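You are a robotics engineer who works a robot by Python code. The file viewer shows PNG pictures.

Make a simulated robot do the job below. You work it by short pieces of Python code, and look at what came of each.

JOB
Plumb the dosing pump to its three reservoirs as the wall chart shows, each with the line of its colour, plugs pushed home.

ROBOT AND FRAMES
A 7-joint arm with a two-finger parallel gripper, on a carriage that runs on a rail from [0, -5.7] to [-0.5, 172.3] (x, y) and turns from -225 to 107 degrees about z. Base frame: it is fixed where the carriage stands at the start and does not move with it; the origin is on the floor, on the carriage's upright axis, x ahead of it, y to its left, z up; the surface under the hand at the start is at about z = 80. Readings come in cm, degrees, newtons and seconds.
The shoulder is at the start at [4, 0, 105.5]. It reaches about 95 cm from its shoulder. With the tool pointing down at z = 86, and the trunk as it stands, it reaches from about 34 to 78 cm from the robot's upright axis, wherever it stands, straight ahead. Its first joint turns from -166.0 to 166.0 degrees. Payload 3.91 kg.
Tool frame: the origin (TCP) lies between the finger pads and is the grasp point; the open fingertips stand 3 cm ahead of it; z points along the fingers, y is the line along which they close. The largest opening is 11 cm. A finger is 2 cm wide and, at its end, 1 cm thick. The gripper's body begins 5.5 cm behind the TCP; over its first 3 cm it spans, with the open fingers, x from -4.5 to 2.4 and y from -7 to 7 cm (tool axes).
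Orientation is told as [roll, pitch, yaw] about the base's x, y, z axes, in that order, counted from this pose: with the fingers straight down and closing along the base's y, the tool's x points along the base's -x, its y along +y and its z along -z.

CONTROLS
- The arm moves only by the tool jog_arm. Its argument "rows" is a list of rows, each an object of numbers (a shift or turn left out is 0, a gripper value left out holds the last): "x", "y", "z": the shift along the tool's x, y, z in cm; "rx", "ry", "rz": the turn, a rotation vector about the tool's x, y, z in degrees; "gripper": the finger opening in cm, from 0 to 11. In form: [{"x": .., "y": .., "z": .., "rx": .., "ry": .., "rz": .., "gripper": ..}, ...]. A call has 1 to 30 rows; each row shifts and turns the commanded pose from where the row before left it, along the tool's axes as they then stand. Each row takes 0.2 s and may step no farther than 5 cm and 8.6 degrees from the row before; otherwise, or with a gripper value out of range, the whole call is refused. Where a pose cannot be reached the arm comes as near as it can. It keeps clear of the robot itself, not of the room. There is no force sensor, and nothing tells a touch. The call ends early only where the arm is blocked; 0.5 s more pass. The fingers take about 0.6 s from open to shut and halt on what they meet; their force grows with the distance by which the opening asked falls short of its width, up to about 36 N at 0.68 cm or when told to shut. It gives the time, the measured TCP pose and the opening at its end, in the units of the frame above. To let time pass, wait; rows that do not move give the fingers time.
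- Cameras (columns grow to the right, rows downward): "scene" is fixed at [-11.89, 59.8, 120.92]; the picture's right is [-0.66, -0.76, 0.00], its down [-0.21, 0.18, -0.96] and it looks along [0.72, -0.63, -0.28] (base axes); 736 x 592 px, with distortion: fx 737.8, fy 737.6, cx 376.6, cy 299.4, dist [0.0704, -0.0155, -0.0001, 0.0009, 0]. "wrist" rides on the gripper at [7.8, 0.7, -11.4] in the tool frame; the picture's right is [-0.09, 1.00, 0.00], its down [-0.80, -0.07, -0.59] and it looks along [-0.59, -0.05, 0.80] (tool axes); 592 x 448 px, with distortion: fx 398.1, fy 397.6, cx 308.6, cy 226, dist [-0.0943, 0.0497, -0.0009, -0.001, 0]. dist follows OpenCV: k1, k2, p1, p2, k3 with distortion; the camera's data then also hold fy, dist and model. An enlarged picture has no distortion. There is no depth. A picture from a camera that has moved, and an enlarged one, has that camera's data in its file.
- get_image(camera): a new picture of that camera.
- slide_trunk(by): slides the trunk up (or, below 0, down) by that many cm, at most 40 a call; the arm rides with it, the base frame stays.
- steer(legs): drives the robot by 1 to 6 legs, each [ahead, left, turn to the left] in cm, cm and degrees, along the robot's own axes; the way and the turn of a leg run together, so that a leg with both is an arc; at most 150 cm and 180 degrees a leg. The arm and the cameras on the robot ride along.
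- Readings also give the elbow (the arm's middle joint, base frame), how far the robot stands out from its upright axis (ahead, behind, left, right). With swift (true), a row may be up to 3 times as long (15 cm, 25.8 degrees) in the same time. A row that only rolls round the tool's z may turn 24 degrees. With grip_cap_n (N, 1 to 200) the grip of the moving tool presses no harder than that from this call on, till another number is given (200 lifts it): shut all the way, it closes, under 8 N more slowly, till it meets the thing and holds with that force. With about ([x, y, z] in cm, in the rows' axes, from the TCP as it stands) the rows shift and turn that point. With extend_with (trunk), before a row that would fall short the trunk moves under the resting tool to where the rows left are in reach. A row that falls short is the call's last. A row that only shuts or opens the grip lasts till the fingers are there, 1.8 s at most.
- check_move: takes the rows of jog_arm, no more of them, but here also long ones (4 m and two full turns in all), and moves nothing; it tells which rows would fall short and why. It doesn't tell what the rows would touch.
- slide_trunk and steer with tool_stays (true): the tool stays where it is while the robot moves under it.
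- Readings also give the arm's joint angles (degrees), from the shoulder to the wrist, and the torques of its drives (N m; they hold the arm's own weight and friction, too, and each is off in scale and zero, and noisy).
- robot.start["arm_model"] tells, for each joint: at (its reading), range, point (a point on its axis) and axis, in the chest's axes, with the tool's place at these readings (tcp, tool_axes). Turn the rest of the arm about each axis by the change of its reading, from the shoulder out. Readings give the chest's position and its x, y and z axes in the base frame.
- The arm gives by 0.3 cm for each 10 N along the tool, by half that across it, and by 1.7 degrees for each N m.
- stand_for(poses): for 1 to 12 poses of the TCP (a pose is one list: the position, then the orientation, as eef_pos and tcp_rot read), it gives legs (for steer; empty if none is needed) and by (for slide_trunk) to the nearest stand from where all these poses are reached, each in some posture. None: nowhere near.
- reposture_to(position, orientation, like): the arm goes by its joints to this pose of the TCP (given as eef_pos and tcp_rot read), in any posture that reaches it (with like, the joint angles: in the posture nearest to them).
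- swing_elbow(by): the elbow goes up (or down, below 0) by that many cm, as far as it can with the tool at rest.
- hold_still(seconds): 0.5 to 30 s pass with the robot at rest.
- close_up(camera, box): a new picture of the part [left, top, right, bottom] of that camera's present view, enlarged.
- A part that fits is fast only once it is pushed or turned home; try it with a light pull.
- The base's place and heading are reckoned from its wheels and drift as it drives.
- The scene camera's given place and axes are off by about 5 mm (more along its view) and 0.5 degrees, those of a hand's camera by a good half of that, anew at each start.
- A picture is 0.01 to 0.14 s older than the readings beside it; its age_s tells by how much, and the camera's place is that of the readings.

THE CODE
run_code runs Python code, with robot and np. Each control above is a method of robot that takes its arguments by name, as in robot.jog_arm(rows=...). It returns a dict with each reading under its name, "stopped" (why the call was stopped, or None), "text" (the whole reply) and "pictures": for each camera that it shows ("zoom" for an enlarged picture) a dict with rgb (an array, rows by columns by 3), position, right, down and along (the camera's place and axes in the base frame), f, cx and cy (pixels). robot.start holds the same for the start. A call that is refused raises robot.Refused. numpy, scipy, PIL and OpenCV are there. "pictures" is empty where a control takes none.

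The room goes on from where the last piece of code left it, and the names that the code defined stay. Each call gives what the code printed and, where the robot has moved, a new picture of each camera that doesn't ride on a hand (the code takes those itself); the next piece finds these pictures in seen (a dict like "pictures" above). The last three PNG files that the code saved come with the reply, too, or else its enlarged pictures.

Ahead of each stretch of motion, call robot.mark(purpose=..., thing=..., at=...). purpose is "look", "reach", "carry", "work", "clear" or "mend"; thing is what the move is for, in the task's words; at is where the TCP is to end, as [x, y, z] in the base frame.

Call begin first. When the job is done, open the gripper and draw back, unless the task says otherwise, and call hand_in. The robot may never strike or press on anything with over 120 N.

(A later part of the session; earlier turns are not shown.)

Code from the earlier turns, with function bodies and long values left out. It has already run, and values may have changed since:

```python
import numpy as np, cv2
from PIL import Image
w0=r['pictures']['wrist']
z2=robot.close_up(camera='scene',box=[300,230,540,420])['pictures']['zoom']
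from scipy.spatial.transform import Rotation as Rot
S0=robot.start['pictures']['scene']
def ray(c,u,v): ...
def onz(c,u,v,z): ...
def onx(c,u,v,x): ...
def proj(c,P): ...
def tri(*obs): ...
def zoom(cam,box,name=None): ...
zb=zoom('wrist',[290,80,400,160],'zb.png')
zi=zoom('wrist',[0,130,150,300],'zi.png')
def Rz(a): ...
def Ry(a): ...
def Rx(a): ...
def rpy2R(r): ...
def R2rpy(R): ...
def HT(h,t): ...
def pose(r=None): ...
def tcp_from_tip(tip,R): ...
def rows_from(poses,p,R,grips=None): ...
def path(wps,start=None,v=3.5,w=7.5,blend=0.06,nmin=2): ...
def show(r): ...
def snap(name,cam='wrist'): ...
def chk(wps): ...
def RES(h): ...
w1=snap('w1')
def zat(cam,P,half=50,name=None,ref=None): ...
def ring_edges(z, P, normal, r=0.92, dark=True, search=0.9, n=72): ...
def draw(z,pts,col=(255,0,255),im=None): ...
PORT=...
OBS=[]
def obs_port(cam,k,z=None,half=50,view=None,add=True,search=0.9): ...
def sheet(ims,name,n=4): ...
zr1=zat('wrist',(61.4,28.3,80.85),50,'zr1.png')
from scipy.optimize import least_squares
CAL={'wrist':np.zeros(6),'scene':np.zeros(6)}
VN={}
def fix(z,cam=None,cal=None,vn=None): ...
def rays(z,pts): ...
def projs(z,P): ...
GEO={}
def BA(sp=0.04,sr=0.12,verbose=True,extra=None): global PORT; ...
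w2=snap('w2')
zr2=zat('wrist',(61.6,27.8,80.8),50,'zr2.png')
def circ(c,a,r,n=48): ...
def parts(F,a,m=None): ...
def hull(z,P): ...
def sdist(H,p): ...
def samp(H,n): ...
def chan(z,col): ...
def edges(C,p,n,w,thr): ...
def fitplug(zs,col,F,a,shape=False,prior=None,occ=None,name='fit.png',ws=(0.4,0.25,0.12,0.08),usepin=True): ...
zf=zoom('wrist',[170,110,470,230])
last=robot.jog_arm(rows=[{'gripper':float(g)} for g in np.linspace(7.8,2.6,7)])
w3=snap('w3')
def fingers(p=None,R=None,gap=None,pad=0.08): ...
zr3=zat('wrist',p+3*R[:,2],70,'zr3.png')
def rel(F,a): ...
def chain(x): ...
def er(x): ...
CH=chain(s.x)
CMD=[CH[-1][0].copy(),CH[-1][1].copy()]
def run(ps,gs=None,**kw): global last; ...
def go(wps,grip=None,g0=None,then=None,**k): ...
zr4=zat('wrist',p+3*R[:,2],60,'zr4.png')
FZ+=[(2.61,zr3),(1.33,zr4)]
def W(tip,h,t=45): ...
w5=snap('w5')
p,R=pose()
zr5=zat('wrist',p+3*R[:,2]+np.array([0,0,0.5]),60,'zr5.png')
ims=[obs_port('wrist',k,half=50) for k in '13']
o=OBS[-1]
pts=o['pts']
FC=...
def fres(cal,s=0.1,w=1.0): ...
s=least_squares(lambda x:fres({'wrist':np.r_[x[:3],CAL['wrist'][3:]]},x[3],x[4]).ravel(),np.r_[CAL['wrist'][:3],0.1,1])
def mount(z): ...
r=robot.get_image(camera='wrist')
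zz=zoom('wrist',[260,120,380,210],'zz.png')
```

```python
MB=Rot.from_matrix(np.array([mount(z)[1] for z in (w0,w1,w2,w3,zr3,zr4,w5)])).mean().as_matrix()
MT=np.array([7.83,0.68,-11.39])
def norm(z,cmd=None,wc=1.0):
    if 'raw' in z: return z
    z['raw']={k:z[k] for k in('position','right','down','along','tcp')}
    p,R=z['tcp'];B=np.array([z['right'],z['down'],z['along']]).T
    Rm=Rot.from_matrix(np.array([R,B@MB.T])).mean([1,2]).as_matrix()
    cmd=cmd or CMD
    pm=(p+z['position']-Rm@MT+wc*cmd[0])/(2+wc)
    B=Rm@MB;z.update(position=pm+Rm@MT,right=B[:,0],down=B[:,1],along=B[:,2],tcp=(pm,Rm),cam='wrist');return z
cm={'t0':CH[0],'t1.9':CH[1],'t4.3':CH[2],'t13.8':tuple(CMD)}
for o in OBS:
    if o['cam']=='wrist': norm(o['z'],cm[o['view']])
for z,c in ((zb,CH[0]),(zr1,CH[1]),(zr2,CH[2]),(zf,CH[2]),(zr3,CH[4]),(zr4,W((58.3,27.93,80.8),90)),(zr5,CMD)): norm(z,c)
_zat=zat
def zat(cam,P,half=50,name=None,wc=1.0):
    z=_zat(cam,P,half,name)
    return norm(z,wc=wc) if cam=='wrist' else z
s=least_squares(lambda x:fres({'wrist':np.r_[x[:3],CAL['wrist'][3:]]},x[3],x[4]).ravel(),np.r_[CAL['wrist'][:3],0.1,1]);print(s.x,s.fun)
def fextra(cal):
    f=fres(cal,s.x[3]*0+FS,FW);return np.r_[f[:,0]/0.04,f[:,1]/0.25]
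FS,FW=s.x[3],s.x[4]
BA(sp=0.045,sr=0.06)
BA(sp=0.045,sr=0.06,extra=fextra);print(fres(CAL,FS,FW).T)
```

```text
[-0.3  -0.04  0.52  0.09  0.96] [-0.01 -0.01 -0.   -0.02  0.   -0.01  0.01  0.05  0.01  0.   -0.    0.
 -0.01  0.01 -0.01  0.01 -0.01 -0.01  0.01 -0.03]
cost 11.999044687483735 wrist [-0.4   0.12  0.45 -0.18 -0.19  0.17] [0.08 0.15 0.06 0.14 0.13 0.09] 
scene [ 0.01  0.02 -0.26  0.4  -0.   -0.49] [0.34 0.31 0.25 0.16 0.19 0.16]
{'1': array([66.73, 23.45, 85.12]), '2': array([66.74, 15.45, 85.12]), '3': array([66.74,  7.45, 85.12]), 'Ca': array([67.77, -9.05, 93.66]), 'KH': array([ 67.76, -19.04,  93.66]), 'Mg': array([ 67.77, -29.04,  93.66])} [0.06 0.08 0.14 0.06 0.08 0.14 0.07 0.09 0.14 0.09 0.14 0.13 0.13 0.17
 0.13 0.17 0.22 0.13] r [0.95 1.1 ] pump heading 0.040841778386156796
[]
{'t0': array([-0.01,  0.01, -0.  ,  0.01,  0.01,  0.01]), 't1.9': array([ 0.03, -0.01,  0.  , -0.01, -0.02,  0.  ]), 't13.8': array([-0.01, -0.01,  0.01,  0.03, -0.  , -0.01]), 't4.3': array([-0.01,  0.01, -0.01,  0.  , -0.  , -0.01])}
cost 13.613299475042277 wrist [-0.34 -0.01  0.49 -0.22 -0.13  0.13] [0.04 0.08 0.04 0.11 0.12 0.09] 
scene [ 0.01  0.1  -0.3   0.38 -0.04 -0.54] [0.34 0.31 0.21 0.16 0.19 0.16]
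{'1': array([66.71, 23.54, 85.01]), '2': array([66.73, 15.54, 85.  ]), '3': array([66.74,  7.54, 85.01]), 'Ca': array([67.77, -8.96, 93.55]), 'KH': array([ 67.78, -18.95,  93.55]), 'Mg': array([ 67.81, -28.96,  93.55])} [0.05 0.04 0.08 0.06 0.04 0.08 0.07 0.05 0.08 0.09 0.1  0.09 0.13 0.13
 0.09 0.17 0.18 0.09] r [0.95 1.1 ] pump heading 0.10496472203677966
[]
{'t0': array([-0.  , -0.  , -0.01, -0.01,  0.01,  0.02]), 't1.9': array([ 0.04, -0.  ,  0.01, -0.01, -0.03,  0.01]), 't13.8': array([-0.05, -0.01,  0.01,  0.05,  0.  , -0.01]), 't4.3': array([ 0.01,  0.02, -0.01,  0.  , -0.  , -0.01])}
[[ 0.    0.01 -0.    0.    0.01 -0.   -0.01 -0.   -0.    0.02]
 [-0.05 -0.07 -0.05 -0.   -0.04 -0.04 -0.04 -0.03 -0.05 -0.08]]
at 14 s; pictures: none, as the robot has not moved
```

```python
def fingers(p=None,R=None,gap=None,pad=0.06):
    if p is None: p,R=pose()
    g=(gap or last['finger_gap'])/2;out=[]
    for s in(-1,1):
        out.append(np.array([p+R@np.array([x,s*y,zz]) for x in(-1-pad,1+pad) for y in(g-0.0,g+1.1+pad) for zz in(3+pad,-5)]))
    return out
A0=np.array([-1,0,1.])/np.sqrt(2)   # plug axis in tool frame
U0=np.array([-1,0,-1.])/np.sqrt(2)  # 'up' off the axis, in tool frame
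TIP=np.array([0,0,3.])
def inhand(zs,col,ahead,sa=0.08,below=0.1,vn=None,name='fit.png',**k):
    z=zs[0];p,R=z['tcp']
    if vn is not None: p=p+vn[:3];R=Rot.from_rotvec(vn[3:],degrees=True).as_matrix()@R
    F0=p+R@(TIP+ahead*A0-below*U0)
    def pr(G,b):
        g=R.T@(G-p)-TIP;bb=R.T@b
        return np.array([(g@A0-ahead)/sa*3,(g-1.6*bb)[1]/0.03*3,bb[1]/0.02*3])
    F,a,m=fitplug([fix(z,vn=vn)]+[fix(q) for q in zs[1:]],col,F0,R@A0,prior=pr,occ=fingers(p,R),name=name,ws=k.pop('ws',(0.25,0.15,0.1,0.07)),**k)
    f=R.T@(F-p);b=R.T@a
    print('in hand: ahead %.2f lateral %.2f up %.2f  pitch %.1f yaw %.1f'%((f-TIP)@A0,f[1],(f-TIP)@U0,np.degrees(np.arcsin(b@U0)),np.degrees(np.arcsin(b[1]))))
    return f,b,F,a
f,b,F,a=inhand([zr5],'red',1.15,vn=VN['t13.8'],usepin=False)
print('pin tip',F+1.4*a,'port',PORT['2'])
Image.open('fit.png').resize((900,900),Image.LANCZOS).save('fit.png')
```

```text
plug F [61.12 15.45 85.  ] axis [ 1.    0.02 -0.05] head 1.1 elev -2.7 med res 0.33 [(59, 0)] 
in hand: ahead 1.15 lateral 0.04 up -0.09  pitch -2.6 yaw 1.0
pin tip [62.52 15.47 84.93] port [66.73 15.54 85.  ]
at 14 s; pictures: fit.png
```

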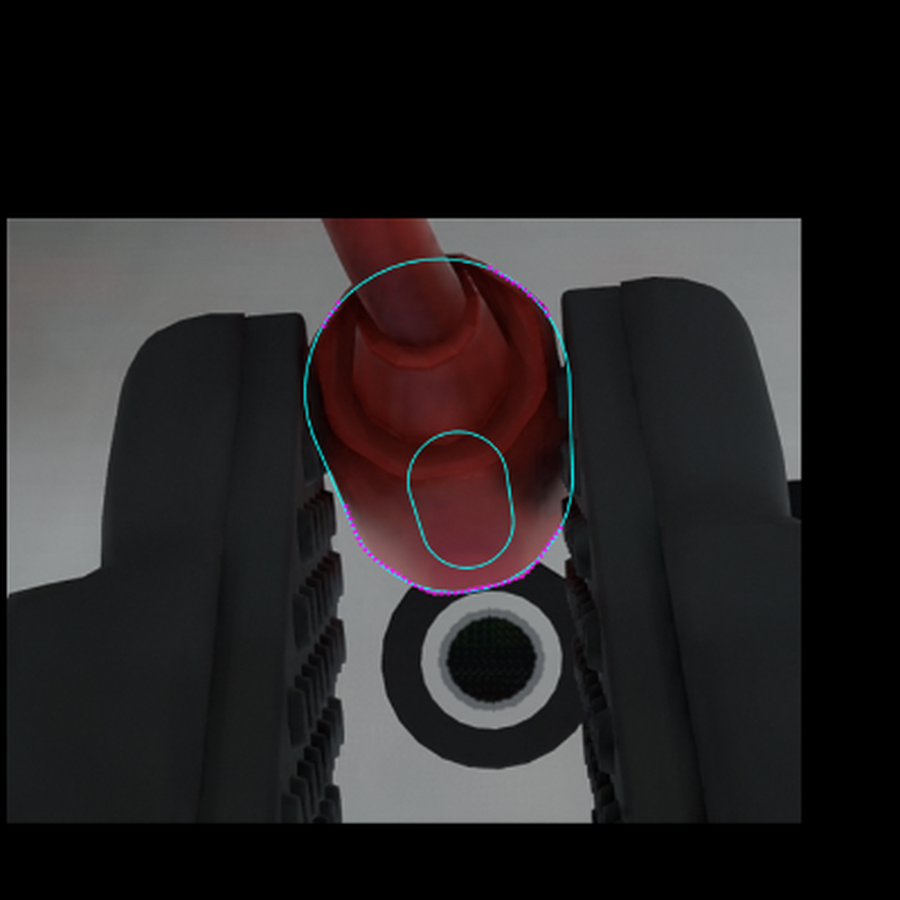

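```python
def align(b,axis,Rnom):
    v=Rnom@b;c=np.cross(v,axis);n=np.linalg.norm(c)
    return Rnom if n<1e-9 else Rot.from_rotvec(c/n*np.arctan2(n,v@axis)).as_matrix()@Rnom
def plugpose(k,d,f,b,Rnom,off=np.zeros(3)):
    # d: distance of the plug's front face from the port face
    ax=-GEO['n'] if k in '123' else np.array([0,0,-1.])
    R=align(b,ax,Rnom);return (PORT[k]-d*ax-R@f+off,R)
b=A0+np.radians(-2.4)*U0+np.array([0,0.008,0]);b/=np.linalg.norm(b);f[1]=0.025
T=plugpose('2',1.9,f,b,HT(0,45));print(T[0],R2rpy(T[1]))
go([T],v=1.5)
def look_pump(k,col,ahead):
    ims=[obs_port('wrist',q,half=50) for q in '123' if q!=k and 35<proj(wnow,PORT[q])[0]<560]
    BA(sp=0.045,sr=0.06,extra=fextra,verbose=False)
    p,R=pose();z=zat('wrist',p+3*R[:,2]+np.array([0,0,0.5]),60,'zr.png');vn=VN.get('t%.1f'%last['time'])
    f,b,F,a=inhand([z],col,ahead,vn=vn,usepin=False)
    print('vn',vn,'pin tip - port',F+1.4*a-PORT[k],'front - port',F-PORT[k]);return f,b,F,a
wnow=snap('w6')
f2,b2,F,a=look_pump('2','red',1.15)
zs=zat('scene',(65,15.5,85.5),60,'zs.png')
```

```text
[61.46 15.53 87.08] [  0.02 -47.4   -0.37]
t 15.0 tcp [61.56, 15.48, 87.13] tip [63.77 15.46 85.1 ] rpy [0.0, -47.4, -0.6] gap 1.33 stop None
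  q [8.8, 46.0, 35.5, 116.5, 48.1, -41.0, -47.8] tau [0.92, -20.26, 4.67, -4.77, -0.7, -0.7, -0.13]
  meas-cmd [ 0.1  -0.05  0.05] [-0.01 -0.   -0.25]
plug F [64.87 15.53 85.02] axis [ 1.    0.01 -0.01] head 0.6 elev -0.6 med res 0.35 [(60, 0)] 
in hand: ahead 1.15 lateral 0.04 up -0.10  pitch -3.0 yaw 1.1
vn [-0.    0.05 -0.03 -0.02  0.    0.02] pin tip - port [-0.44  0.03 -0.01] front - port [-1.84  0.01  0.  ]
at 15 s; pictures: scene, zr.png, fit.png, zs.png
```

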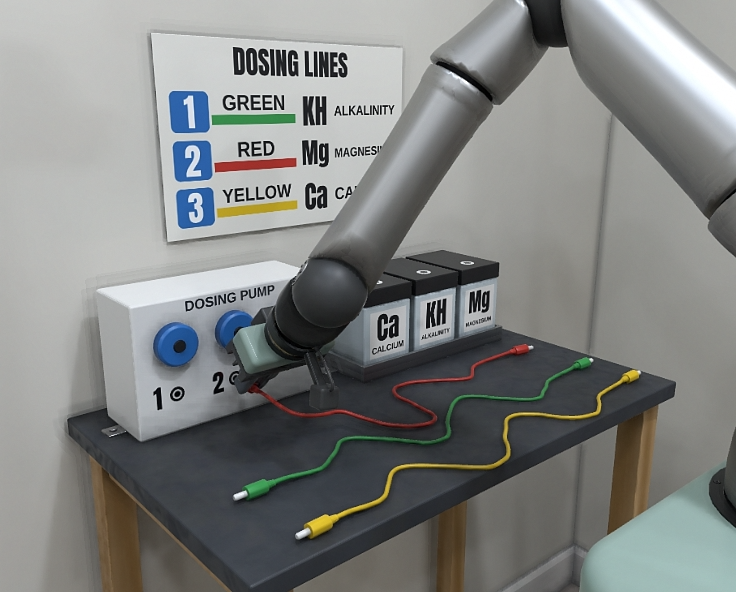

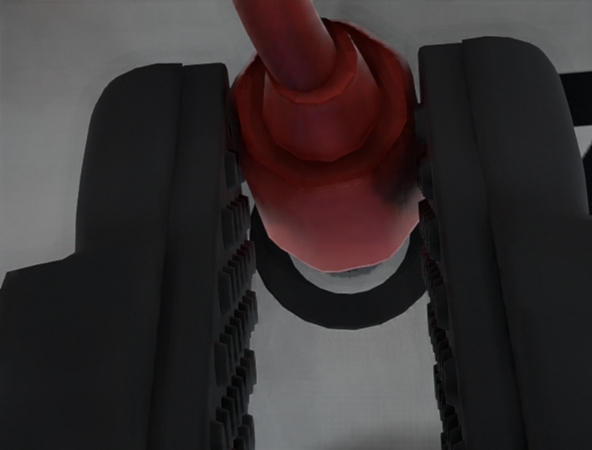

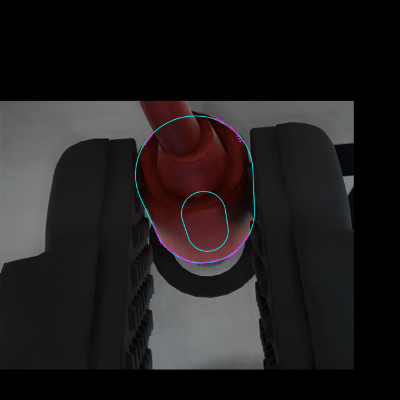

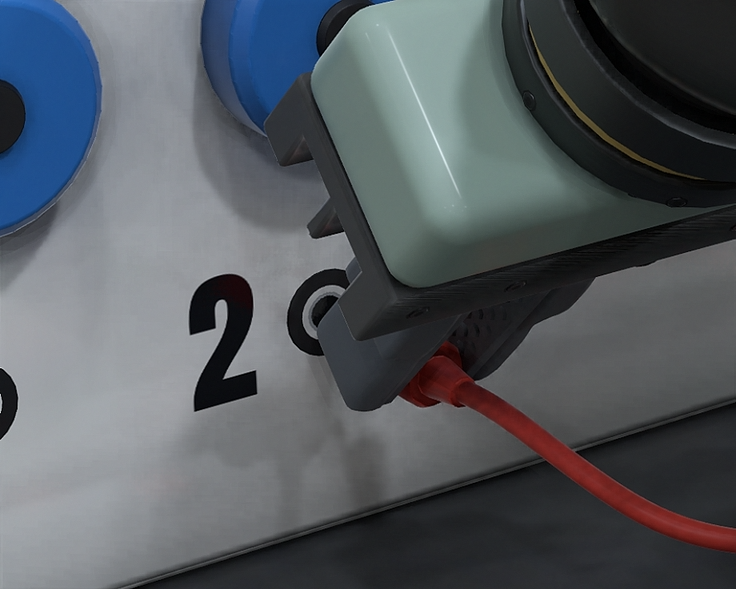

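```python
robot.mark(purpose='work',thing='push red plug home in pump port 2',at=[63.4,15.53,87.08])
def Jac(q):
    am=robot.start['arm_model'];T=np.eye(4);ax=[];pt=[]
    for a0,p0,at,qq in zip(am['axis'],am['point'],am['at'],q):
        a0=np.array(a0)/np.linalg.norm(a0);p0=np.array(p0)
        ax.append(T[:3,:3]@a0);pt.append(T[:3,:3]@p0+T[:3,3])
        M=np.eye(4);M[:3,:3]=Rot.from_rotvec(a0*np.radians(qq-at)).as_matrix();M[:3,3]=p0-M[:3,:3]@p0;T=T@M
    tip=T[:3,:3]@(np.array(am['tcp'])+[0,0,-3.5])+T[:3,3]
    return np.array([np.cross(a,(tip-p)/100) for a,p in zip(ax,pt)])
def force(r,r0):
    J=Jac(r['joint angles']);d=np.array(r['joint torques'])-np.array(r0['joint torques']);w=1/np.array([.5,.6,.4,.3,.12,.12,.1])
    return np.linalg.lstsq(J*w[:,None],d*w,rcond=None)[0]
free=last
ax=-GEO['n']
go([(CMD[0]+2.1*ax,CMD[1])],v=0.5)
print('force',force(last,free))
wnow=snap('w7')
f2,b2,F,a=look_pump('2','red',1.15)
zs=zat('scene',(65,15.5,85.5),60,'zs.png')
```

```text
t 16.5 tcp [63.18, 15.53, 87.07] tip [65.38 15.51 85.03] rpy [0.0, -47.1, -0.6] gap 1.33 stop None
  q [8.0, 46.8, 34.2, 113.2, 50.0, -38.6, -50.3] tau [1.27, -21.57, 3.7, -9.28, -1.23, -1.3, -0.24]
  meas-cmd [-0.38 -0.01 -0.01] [-0.01  0.3  -0.25]
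force [10.81  1.04 -2.38]
plug F [66.46 15.5  84.98] axis [ 1.    0.   -0.02] head 0.1 elev -1.2 med res 0.31 [(60, 0)] 
in hand: ahead 1.15 lateral 0.02 up -0.10  pitch -3.3 yaw 0.6
vn [-0.19  0.01  0.   -0.04  0.    0.02] pin tip - port [ 1.11 -0.01 -0.07] front - port [-0.29 -0.01 -0.04]
at 16 s; pictures: scene, zr.png, fit.png, zs.png
```

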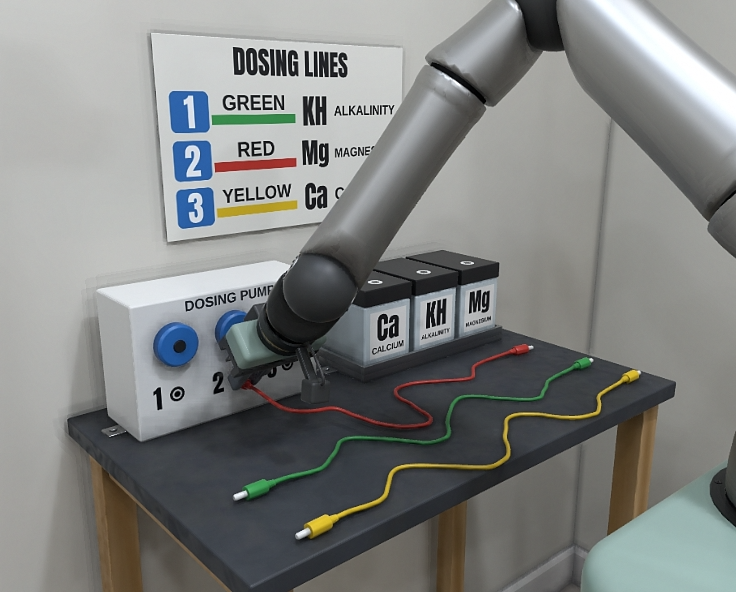

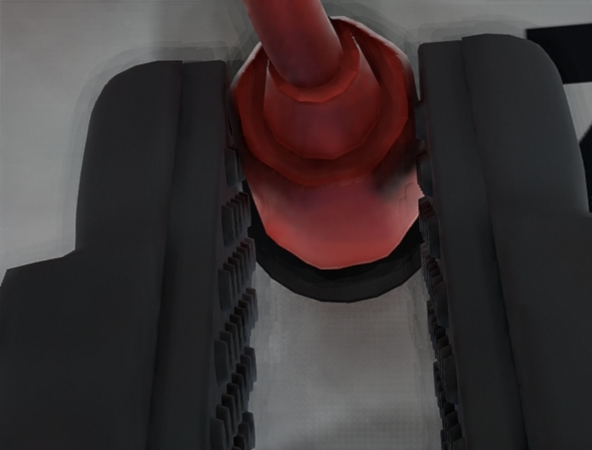

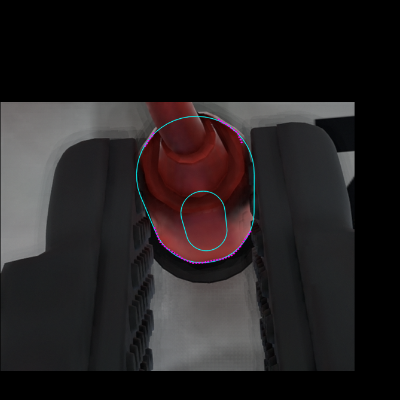

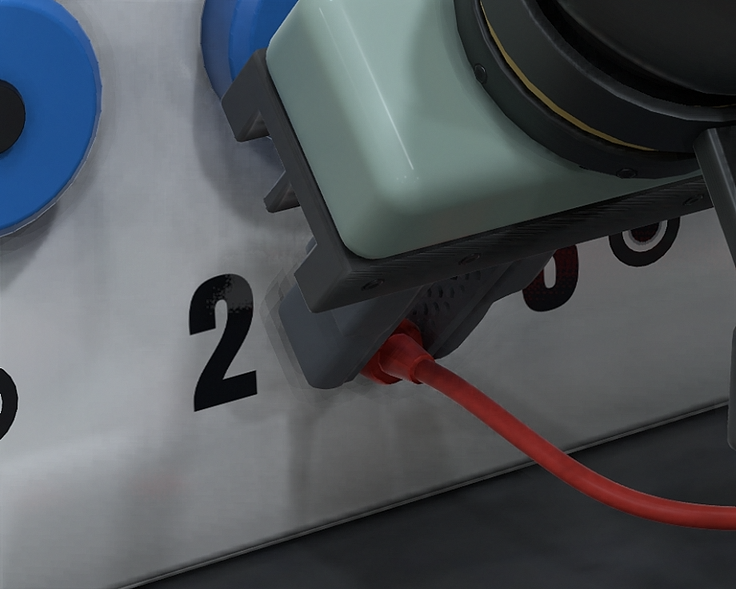

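```python
OBS[:]=[o for o in OBS if o['view']!='t16.5']
BA(sp=0.045,sr=0.06,extra=fextra,verbose=False)
def locate(keys,k):
    # hand pose from port rings, ports held fixed
    n0=len(OBS);w=robot.get_image(camera='wrist')['pictures']['wrist']
    for q in keys:
        u,v=proj(w,PORT[q])
        if 30<u<562 and 25<v<275: obs_port('wrist',q,z=zat('wrist',PORT[q],50,wc=0))
    ob=OBS[n0:];del OBS[n0:]
    def res(x):
        out=[x[:3]/0.06,x[3:]/0.06]
        for o in ob:
            z=fix(o['z'],vn=x);pump=o['k'] in '123';N=GEO['n'] if pump else np.array([0,0,1.]);c=PORT[o['k']];r=GEO['r'][0 if pump else 1]
            d=rays(z,o['pts']);X=z['position']+d*(((c-z['position'])@N)/(d@N))[:,None]
            out.append((np.linalg.norm(X-c,axis=1)-r)/0.008/np.sqrt(len(X)/4))
        return np.concatenate(out)
    return least_squares(res,np.zeros(6),loss='soft_l1').x
def seat(k,col,ahead,keys=None):
    vn=locate(keys if keys is not None else [q for q in '123' if q!=k],k)
    p,R=pose();z=zat('wrist',p+R@(TIP+0.5*U0),60,'zr.png',wc=0)
    f,b,F,a=inhand([z],col,ahead,vn=vn,usepin=False,name=None)
    print('vn',vn,'front - port',F-PORT[k],'force',force(last,free));return f,b,F,a
go([(CMD[0]+0.55*ax,CMD[1])],v=0.3)
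f2,b2,F,a=seat('2','red',1.15)
zs=zat('scene',(65,15.5,85.5),60,'zs.png')
```

```text
t 17.2 tcp [63.41, 15.52, 87.02] tip [65.59 15.52 84.96] rpy [0.2, -46.7, -0.4] gap 1.32 stop None
  q [7.8, 46.9, 33.9, 112.5, 50.7, -37.9, -51.1] tau [1.36, -23.06, 1.98, -12.6, -1.62, -1.71, -0.25]
  meas-cmd [-0.7  -0.02 -0.06] [0.13 0.7  0.1 ]
plug F [66.72 15.5  84.98] axis [ 1.    0.   -0.03] head 0.1 elev -1.8 med res 0.31 [(60, 0)] 
in hand: ahead 1.15 lateral 0.01 up -0.11  pitch -3.5 yaw 0.4
vn [-0.07 -0.03 -0.04 -0.05  0.    0.  ] front - port [ 0.01 -0.01 -0.04] force [19.17  1.44 -4.59]
at 17 s; pictures: scene, zr.png, zs.png
```

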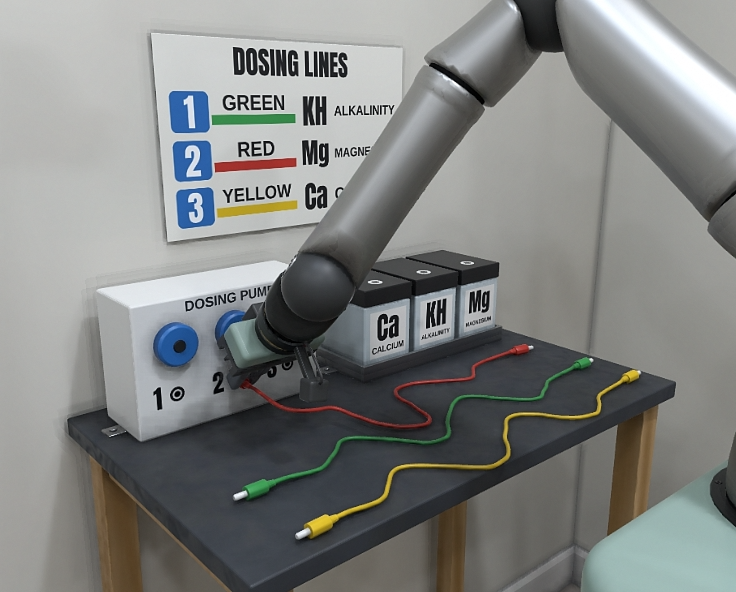

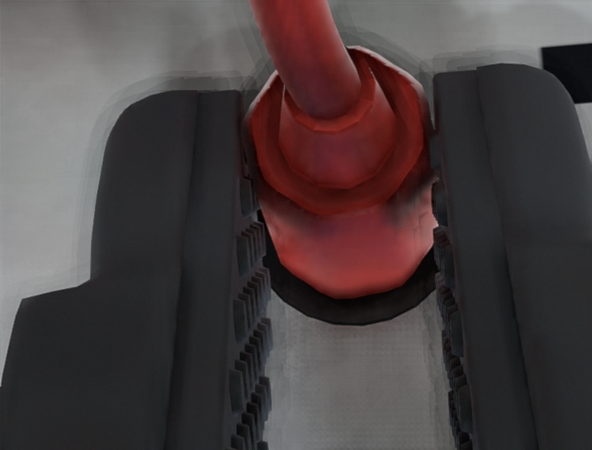

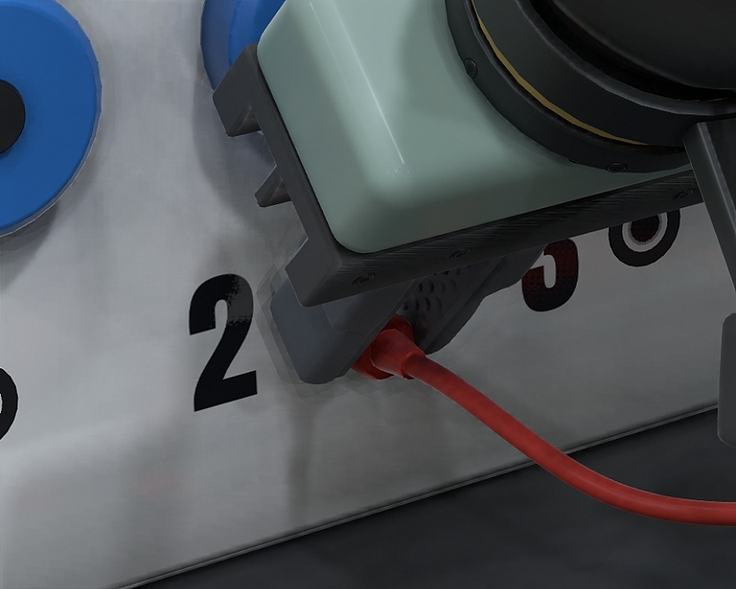

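```python
robot.mark(purpose='work',thing='light pull on red plug in port 2',at=[63.2,15.53,87.08])
go([(CMD[0]-0.92*ax,CMD[1])],v=0.4)
f2,b2,F,a=seat('2','red',1.15)
zs=zat('scene',(65,15.5,85.5),60,'zs.png')
```

```text
t 18.1 tcp [63.4, 15.53, 87.0] tip [65.6  15.53 84.96] rpy [0.3, -47.2, -0.5] gap 1.32 stop None
  q [7.9, 46.8, 34.1, 113.0, 49.7, -38.5, -50.1] tau [1.46, -22.01, 4.23, -4.97, -0.33, -1.19, -0.19]
  meas-cmd [ 0.21 -0.01 -0.08] [0.19 0.2  0.07]
plug F [66.73 15.5  84.98] axis [ 1.   -0.   -0.03] head -0.1 elev -1.4 med res 0.32 [(59, 0)] 
in hand: ahead 1.15 lateral 0.01 up -0.11  pitch -3.7 yaw 0.2
vn [-0.08 -0.05 -0.   -0.05  0.   -0.  ] front - port [ 0.01 -0.01 -0.03] force [-2.73 -2.26  3.4 ]
at 18 s; pictures: scene, zr.png, zs.png
```

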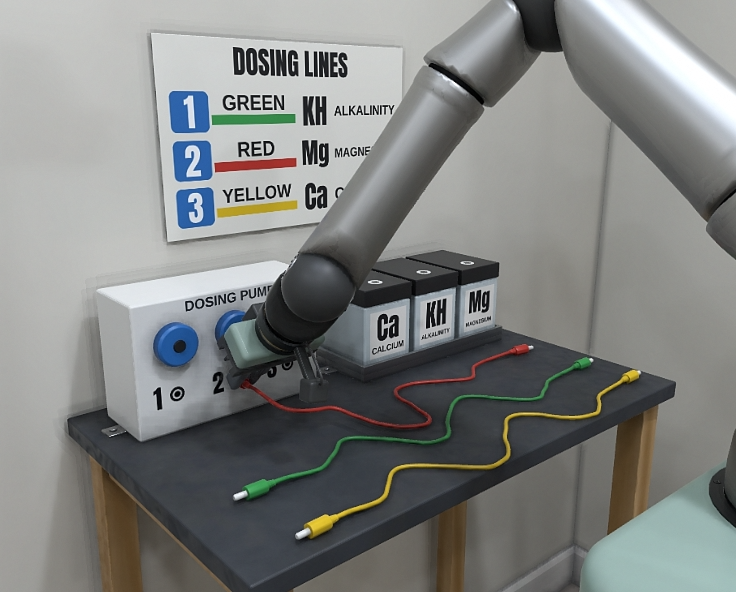

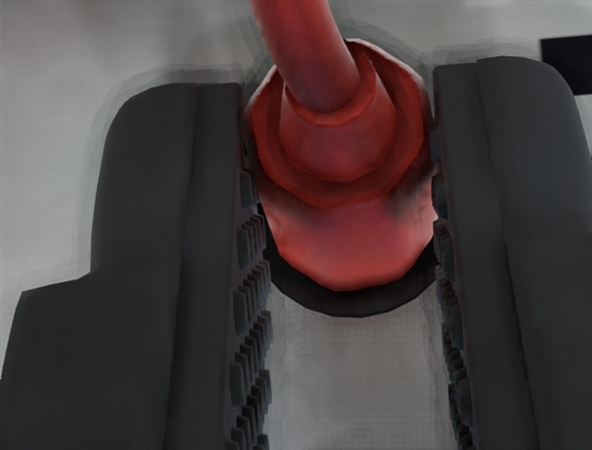

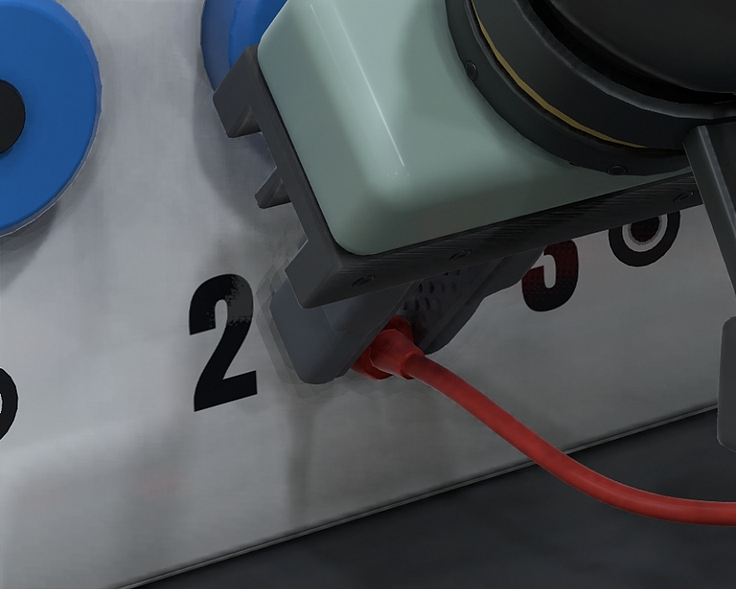

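```python
def flat(G,b): return np.array([(G[2]-1.2*b[2]-80.74)/0.03*3,b[2]/0.03*3])
def sceneplug(col,tipuv,backuv,name='fit.png'):
    S=fix(S0,'scene');t=onz(S,*tipuv,80.74);bk=onz(S,*backuv,80.74);a=(t-bk)/np.linalg.norm(t-bk)
    z=zat('scene',(t+bk)/2,60,'zs.png')
    return fitplug([fix(z)],col,(t+bk)/2+0.5*a,a,prior=flat,name=name,ws=(0.6,0.4,0.25,0.12,0.08))[:2]
Fr,ar=sceneplug('red',(532,347),(515,351))
# line length from the first picture
S=fix(S0,'scene')
pts=[(186,446),(205,441),(232,435),(246,426),(257,414),(268,412),(300,414),(335,415),(358,413),(367,407),(368,393),(373,382),(390,379),(425,381),(455,382),(466,379),(472,368),(490,360),(505,355)]
P=np.array([onz(S,u,v,80.25) for u,v in pts]);print('length',np.linalg.norm(np.diff(P,axis=0),axis=1).sum())
def chk(wps):
    rows=rows_from(wps,CMD[0],CMD[1]);print(robot.check_move(rows=rows)['text'])
hr=np.degrees(np.arctan2(ar[1],ar[0]));g=Fr-1.05*ar
chk([W((61,15.5,90),0),W((55,0,93),-40),W((55,-22,87),hr),W((g[0],g[1],80.8),hr),W((57,-28,97),-110,10),W((67.8,-29,100),-135,-45),W((67.8,-29,94.7),-135,-45),W((67.8,-19,100),-180,-45),W((67.8,-19,94.7),-180,-45),W((67.8,-9,94.7),-180,-45)])
```

```text
plug F [ 57.39 -32.38  80.73] axis [-0.15 -0.99 -0.01] head -98.6 elev -0.5 med res 0.42 [(95, 35)] 
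length 63.80965084871105
every row is in reach
at 18 s; pictures: scene, zs.png, fit.png
```

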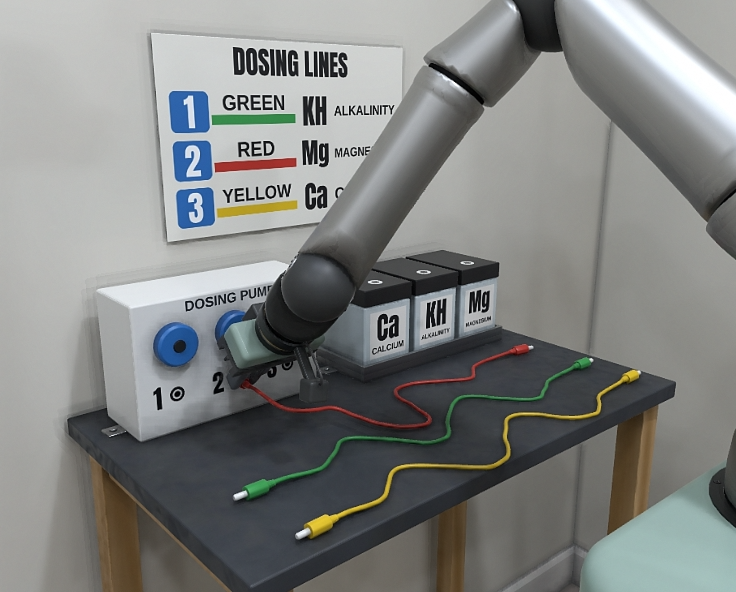

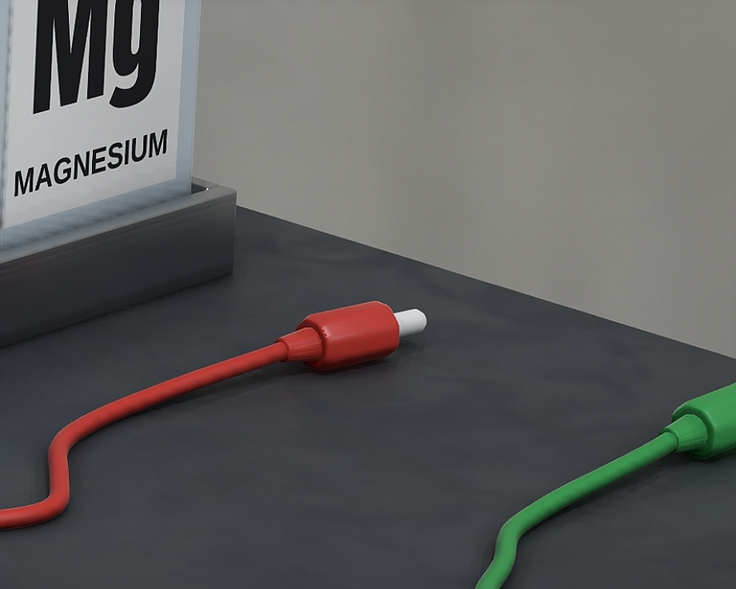

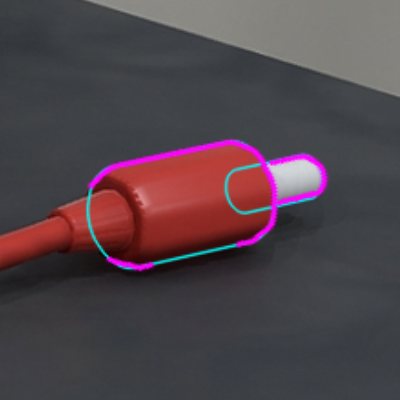

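```python
Z2=fix(z2)
print('lid',onz(Z2,201,196,93.55),onz(Z2,342,163,93.55),onz(Z2,611,102,93.55),'tray',onz(Z2,193,472,80),onz(Z2,619,341,80))
robot.mark(purpose='clear',thing='red plug in pump port 2',at=[59.5,15.5,90.8])
def release(back=5.0,gap=3.4):
    ps=[tuple(CMD)]+path([(CMD[0]-back*CMD[1][:,2],CMD[1])],start=tuple(CMD),v=2.5)
    return run(ps,[gap]+[None]*(len(ps)-1))
release()
robot.mark(purpose='reach',thing='red line, plug at the reservoir end',at=[57.5,-29.2,83])
go([W((56,4,92),-30),W((55,-18,89),-75),W((57.0,-29.5,84.0),-88)],v=4.2,w=8)
w8=snap('w8')
zp=zat('wrist',Fr-1.0*ar,55,'zp.png')
zs=zat('scene',(65,15.5,85.5),60,'zs.png')
```

```text
lid [64.03 -4.01 93.55] [ 64.35 -13.13  93.55] [ 64.77 -33.46  93.55] tray [64.36 -3.88 80.  ] [ 63.92 -34.25  80.  ]
t 19.7 tcp [59.53, 15.55, 90.52] tip [61.74 15.54 88.49] rpy [0.0, -47.5, -0.2] gap 3.43 stop None
  q [9.4, 39.9, 36.7, 120.5, 51.8, -39.5, -48.4] tau [0.48, -19.57, 3.49, -5.12, -0.46, -0.63, -0.2]
  meas-cmd [ 0.02 -0.01  0.06] [-0.01 -0.1   0.15]
t 23.0 tcp [57.0, -27.32, 86.13] tip [ 57.08 -29.44  84.01] rpy [0.0, -45.1, -87.9] gap 3.43 stop None
  q [27.2, 49.4, 18.4, 98.0, 98.4, -56.6, -45.4] tau [0.5, -23.15, 2.41, -6.17, -0.74, -0.54, -0.17]
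  meas-cmd [0.07 0.06 0.01] [-0.1 -0.   0.1]
at 23 s; pictures: scene, w8.png, zp.png, zs.png
```

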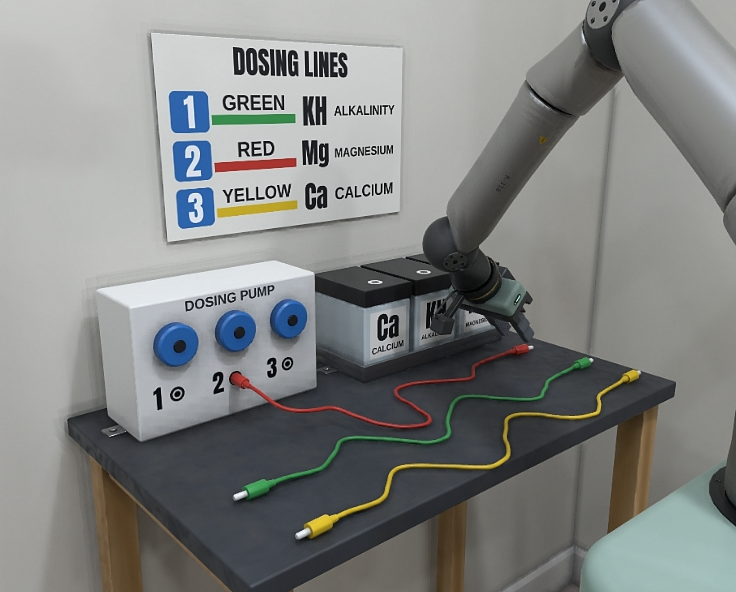

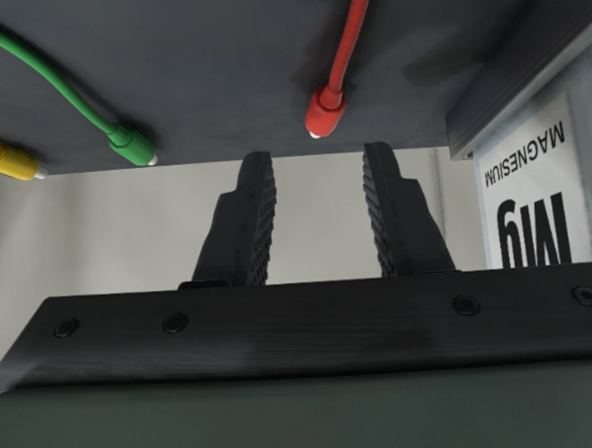

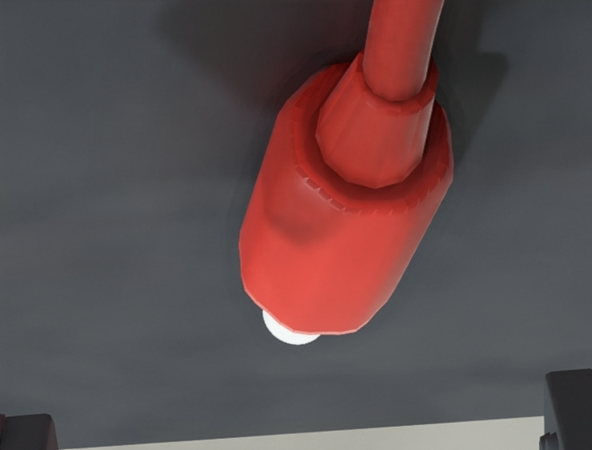

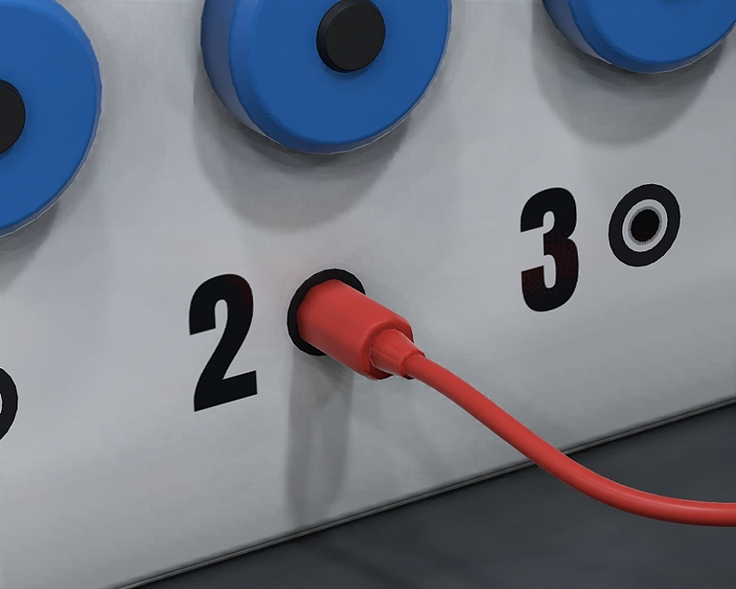

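```python
def seated(k,col,name=None):
    ax=-GEO['n'] if k in '123' else np.array([0,0,-1.])
    z=zat('scene',PORT[k]-1.2*ax,60,'zs.png')
    def pr(G,b):
        e=G-PORT[k];return (e-(e@ax)*ax)/0.02*3
    F,a,m=fitplug([fix(z)],col,PORT[k],ax,prior=pr,name=name,ws=(0.3,0.2,0.1,0.08),usepin=False)
    print(k,col,'gap to face %.2f'%(-(F-PORT[k])@ax))
seated('2','red')
zq=zat('scene',Fr-1.0*ar,60,'zq.png')
Fr,ar,_=fitplug([fix(zp),fix(zq)],'red',Fr,ar,occ=fingers())
Fw,aw,_=fitplug([fix(zp)],'red',Fr,ar,prior=flat,name=None)
```

```text
plug F [66.67 15.51 85.01] axis [ 1.   -0.04 -0.02] head -2.5 elev -1.0 med res 0.87 [(118, 0)] 
2 red gap to face 0.05
plug F [ 57.34 -32.32  80.8 ] axis [-0.17 -0.99  0.01] head -99.8 elev 0.7 med res 0.96 [(106, 14), (92, 36)] 
plug F [ 57.32 -32.33  80.83] axis [-0.17 -0.99 -0.02] head -99.7 elev -1.1 med res 0.44 [(116, 12)]
at 23 s; pictures: zs.png, zq.png, fit.png
```

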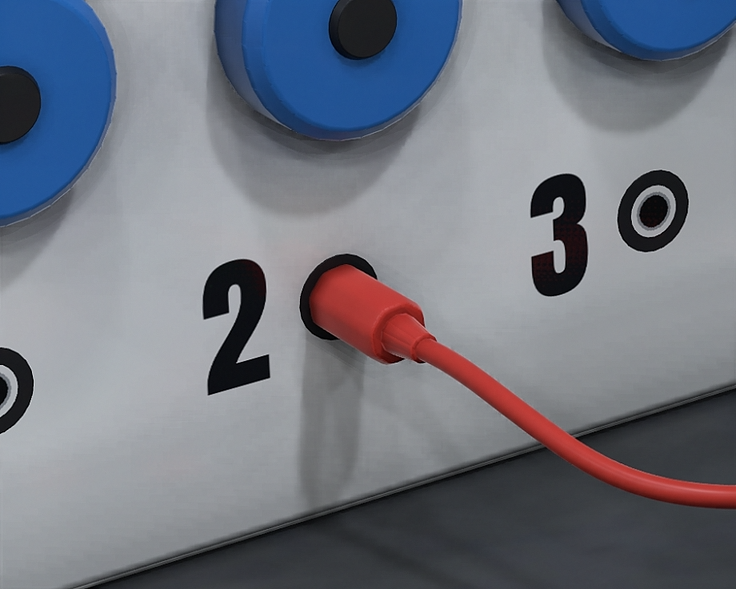

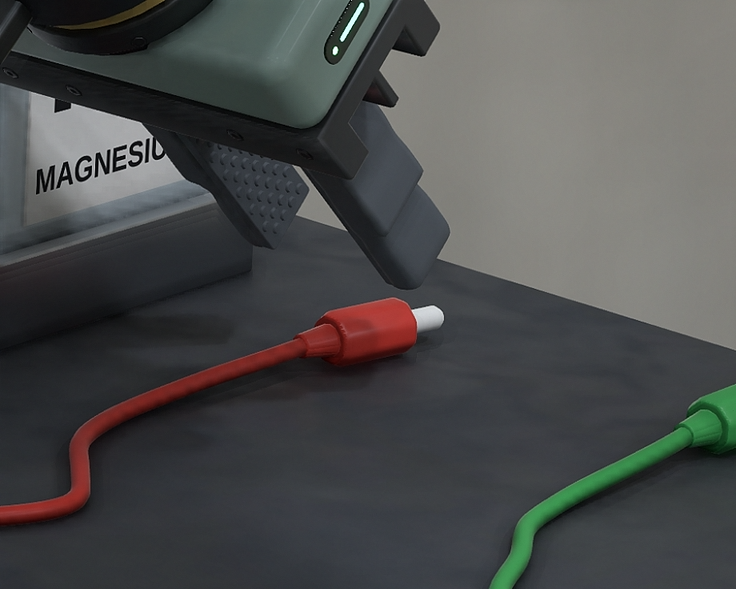

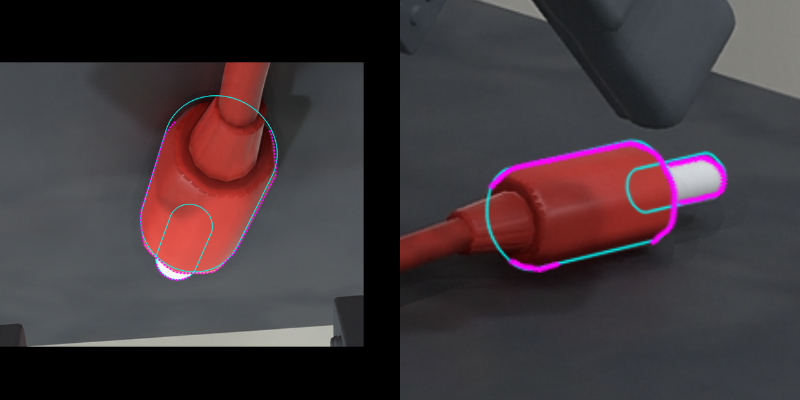

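```python
go([W((57.58,-31.36,80.82),-90)],v=1.5,then=[2.4,1.7,0])
p,R=pose()
zp=zat('wrist',p+R@(TIP+0.3*U0),60,'zp.png');zq=zat('scene',Fr-1.0*ar,60,'zq.png')
f,b,F,a=inhand([zp,zq],'red',1.05,sa=0.3)
```

```text
t 25.0 tcp [57.67, -29.21, 82.95] tip [ 57.67 -31.33  80.82] rpy [-0.2, -44.9, -89.6] gap 1.3 stop None
  q [28.3, 54.6, 18.0, 93.4, 97.1, -56.7, -44.8] tau [-0.36, -24.45, 1.88, -5.97, -0.59, -0.58, -0.2]
  meas-cmd [0.09 0.03 0.01] [0.1  0.14 0.26]
plug F [ 57.66 -31.78  80.84] axis [-0.   -1.   -0.07] head -90.1 elev -4.3 med res 0.49 [(50, 0), (16, 0)] 
in hand: ahead 0.37 lateral 0.00 up 0.02  pitch -4.2 yaw -0.4
at 25 s; pictures: scene, zp.png, zq.png, fit.png
```

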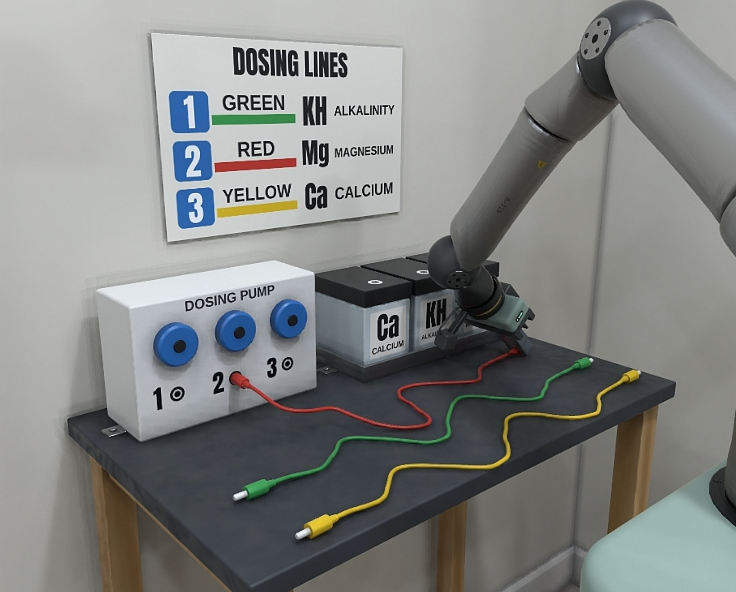

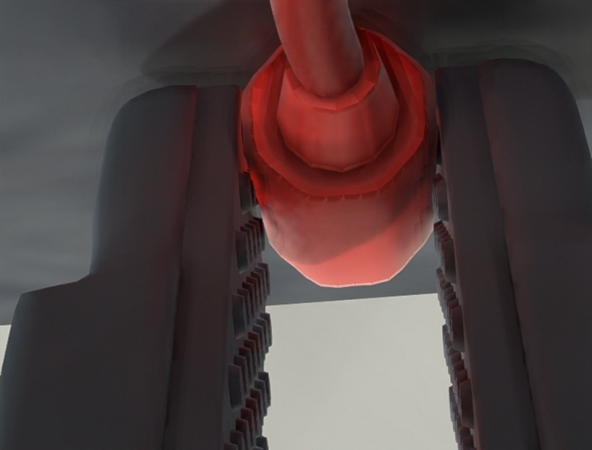

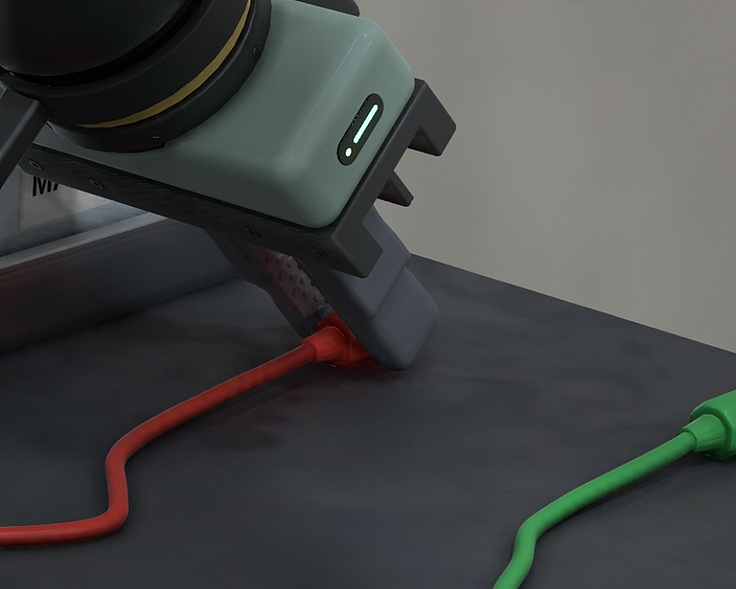

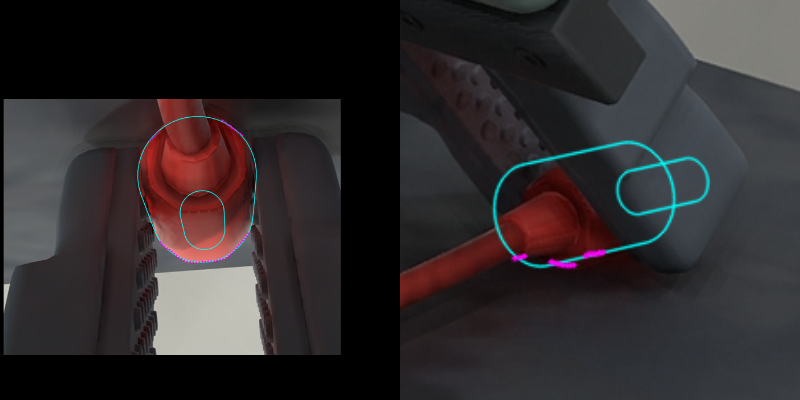

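```python
f,b,F,a=inhand([zp],'red',1.05,usepin=False,name=None)
robot.mark(purpose='carry',thing='red line plug to the Mg reservoir',at=[66.3,-30.5,96.7])
go([W((56.3,-31,86.5),-90,42),W((57.5,-30,97),-105,10),W((63.5,-29,101),-125,-25),W((67.8,-29,100.0),-135,-45)],v=4,w=8,blend=0.05)
w9=snap('w9')
p,R=pose()
zp=zat('wrist',p+R@(TIP+0.5*U0),60,'zp.png');zq=zat('scene',(67.8,-29,97),60,'zq.png')
```

```text
plug F [ 57.65 -32.47  80.69] axis [-0.   -1.   -0.01] head -90.2 elev -0.8 med res 0.27 [(52, 0)] 
in hand: ahead 1.05 lateral -0.01 up -0.12  pitch -0.7 yaw -0.4
t 28.5 tcp [66.4, -30.51, 102.28] tip [ 67.91 -29.02 100.16] rpy [0.0, 45.1, -135.3] gap 1.3 stop None
  q [68.8, 73.6, 81.3, 63.0, 146.8, -64.0, -61.1] tau [0.13, -25.88, 8.97, -2.85, 0.69, 0.48, -0.2]
  meas-cmd [ 0.1  -0.01  0.16] [ 0.07 -0.07 -0.3 ]
at 29 s; pictures: scene, w9.png, zp.png, zq.png
```

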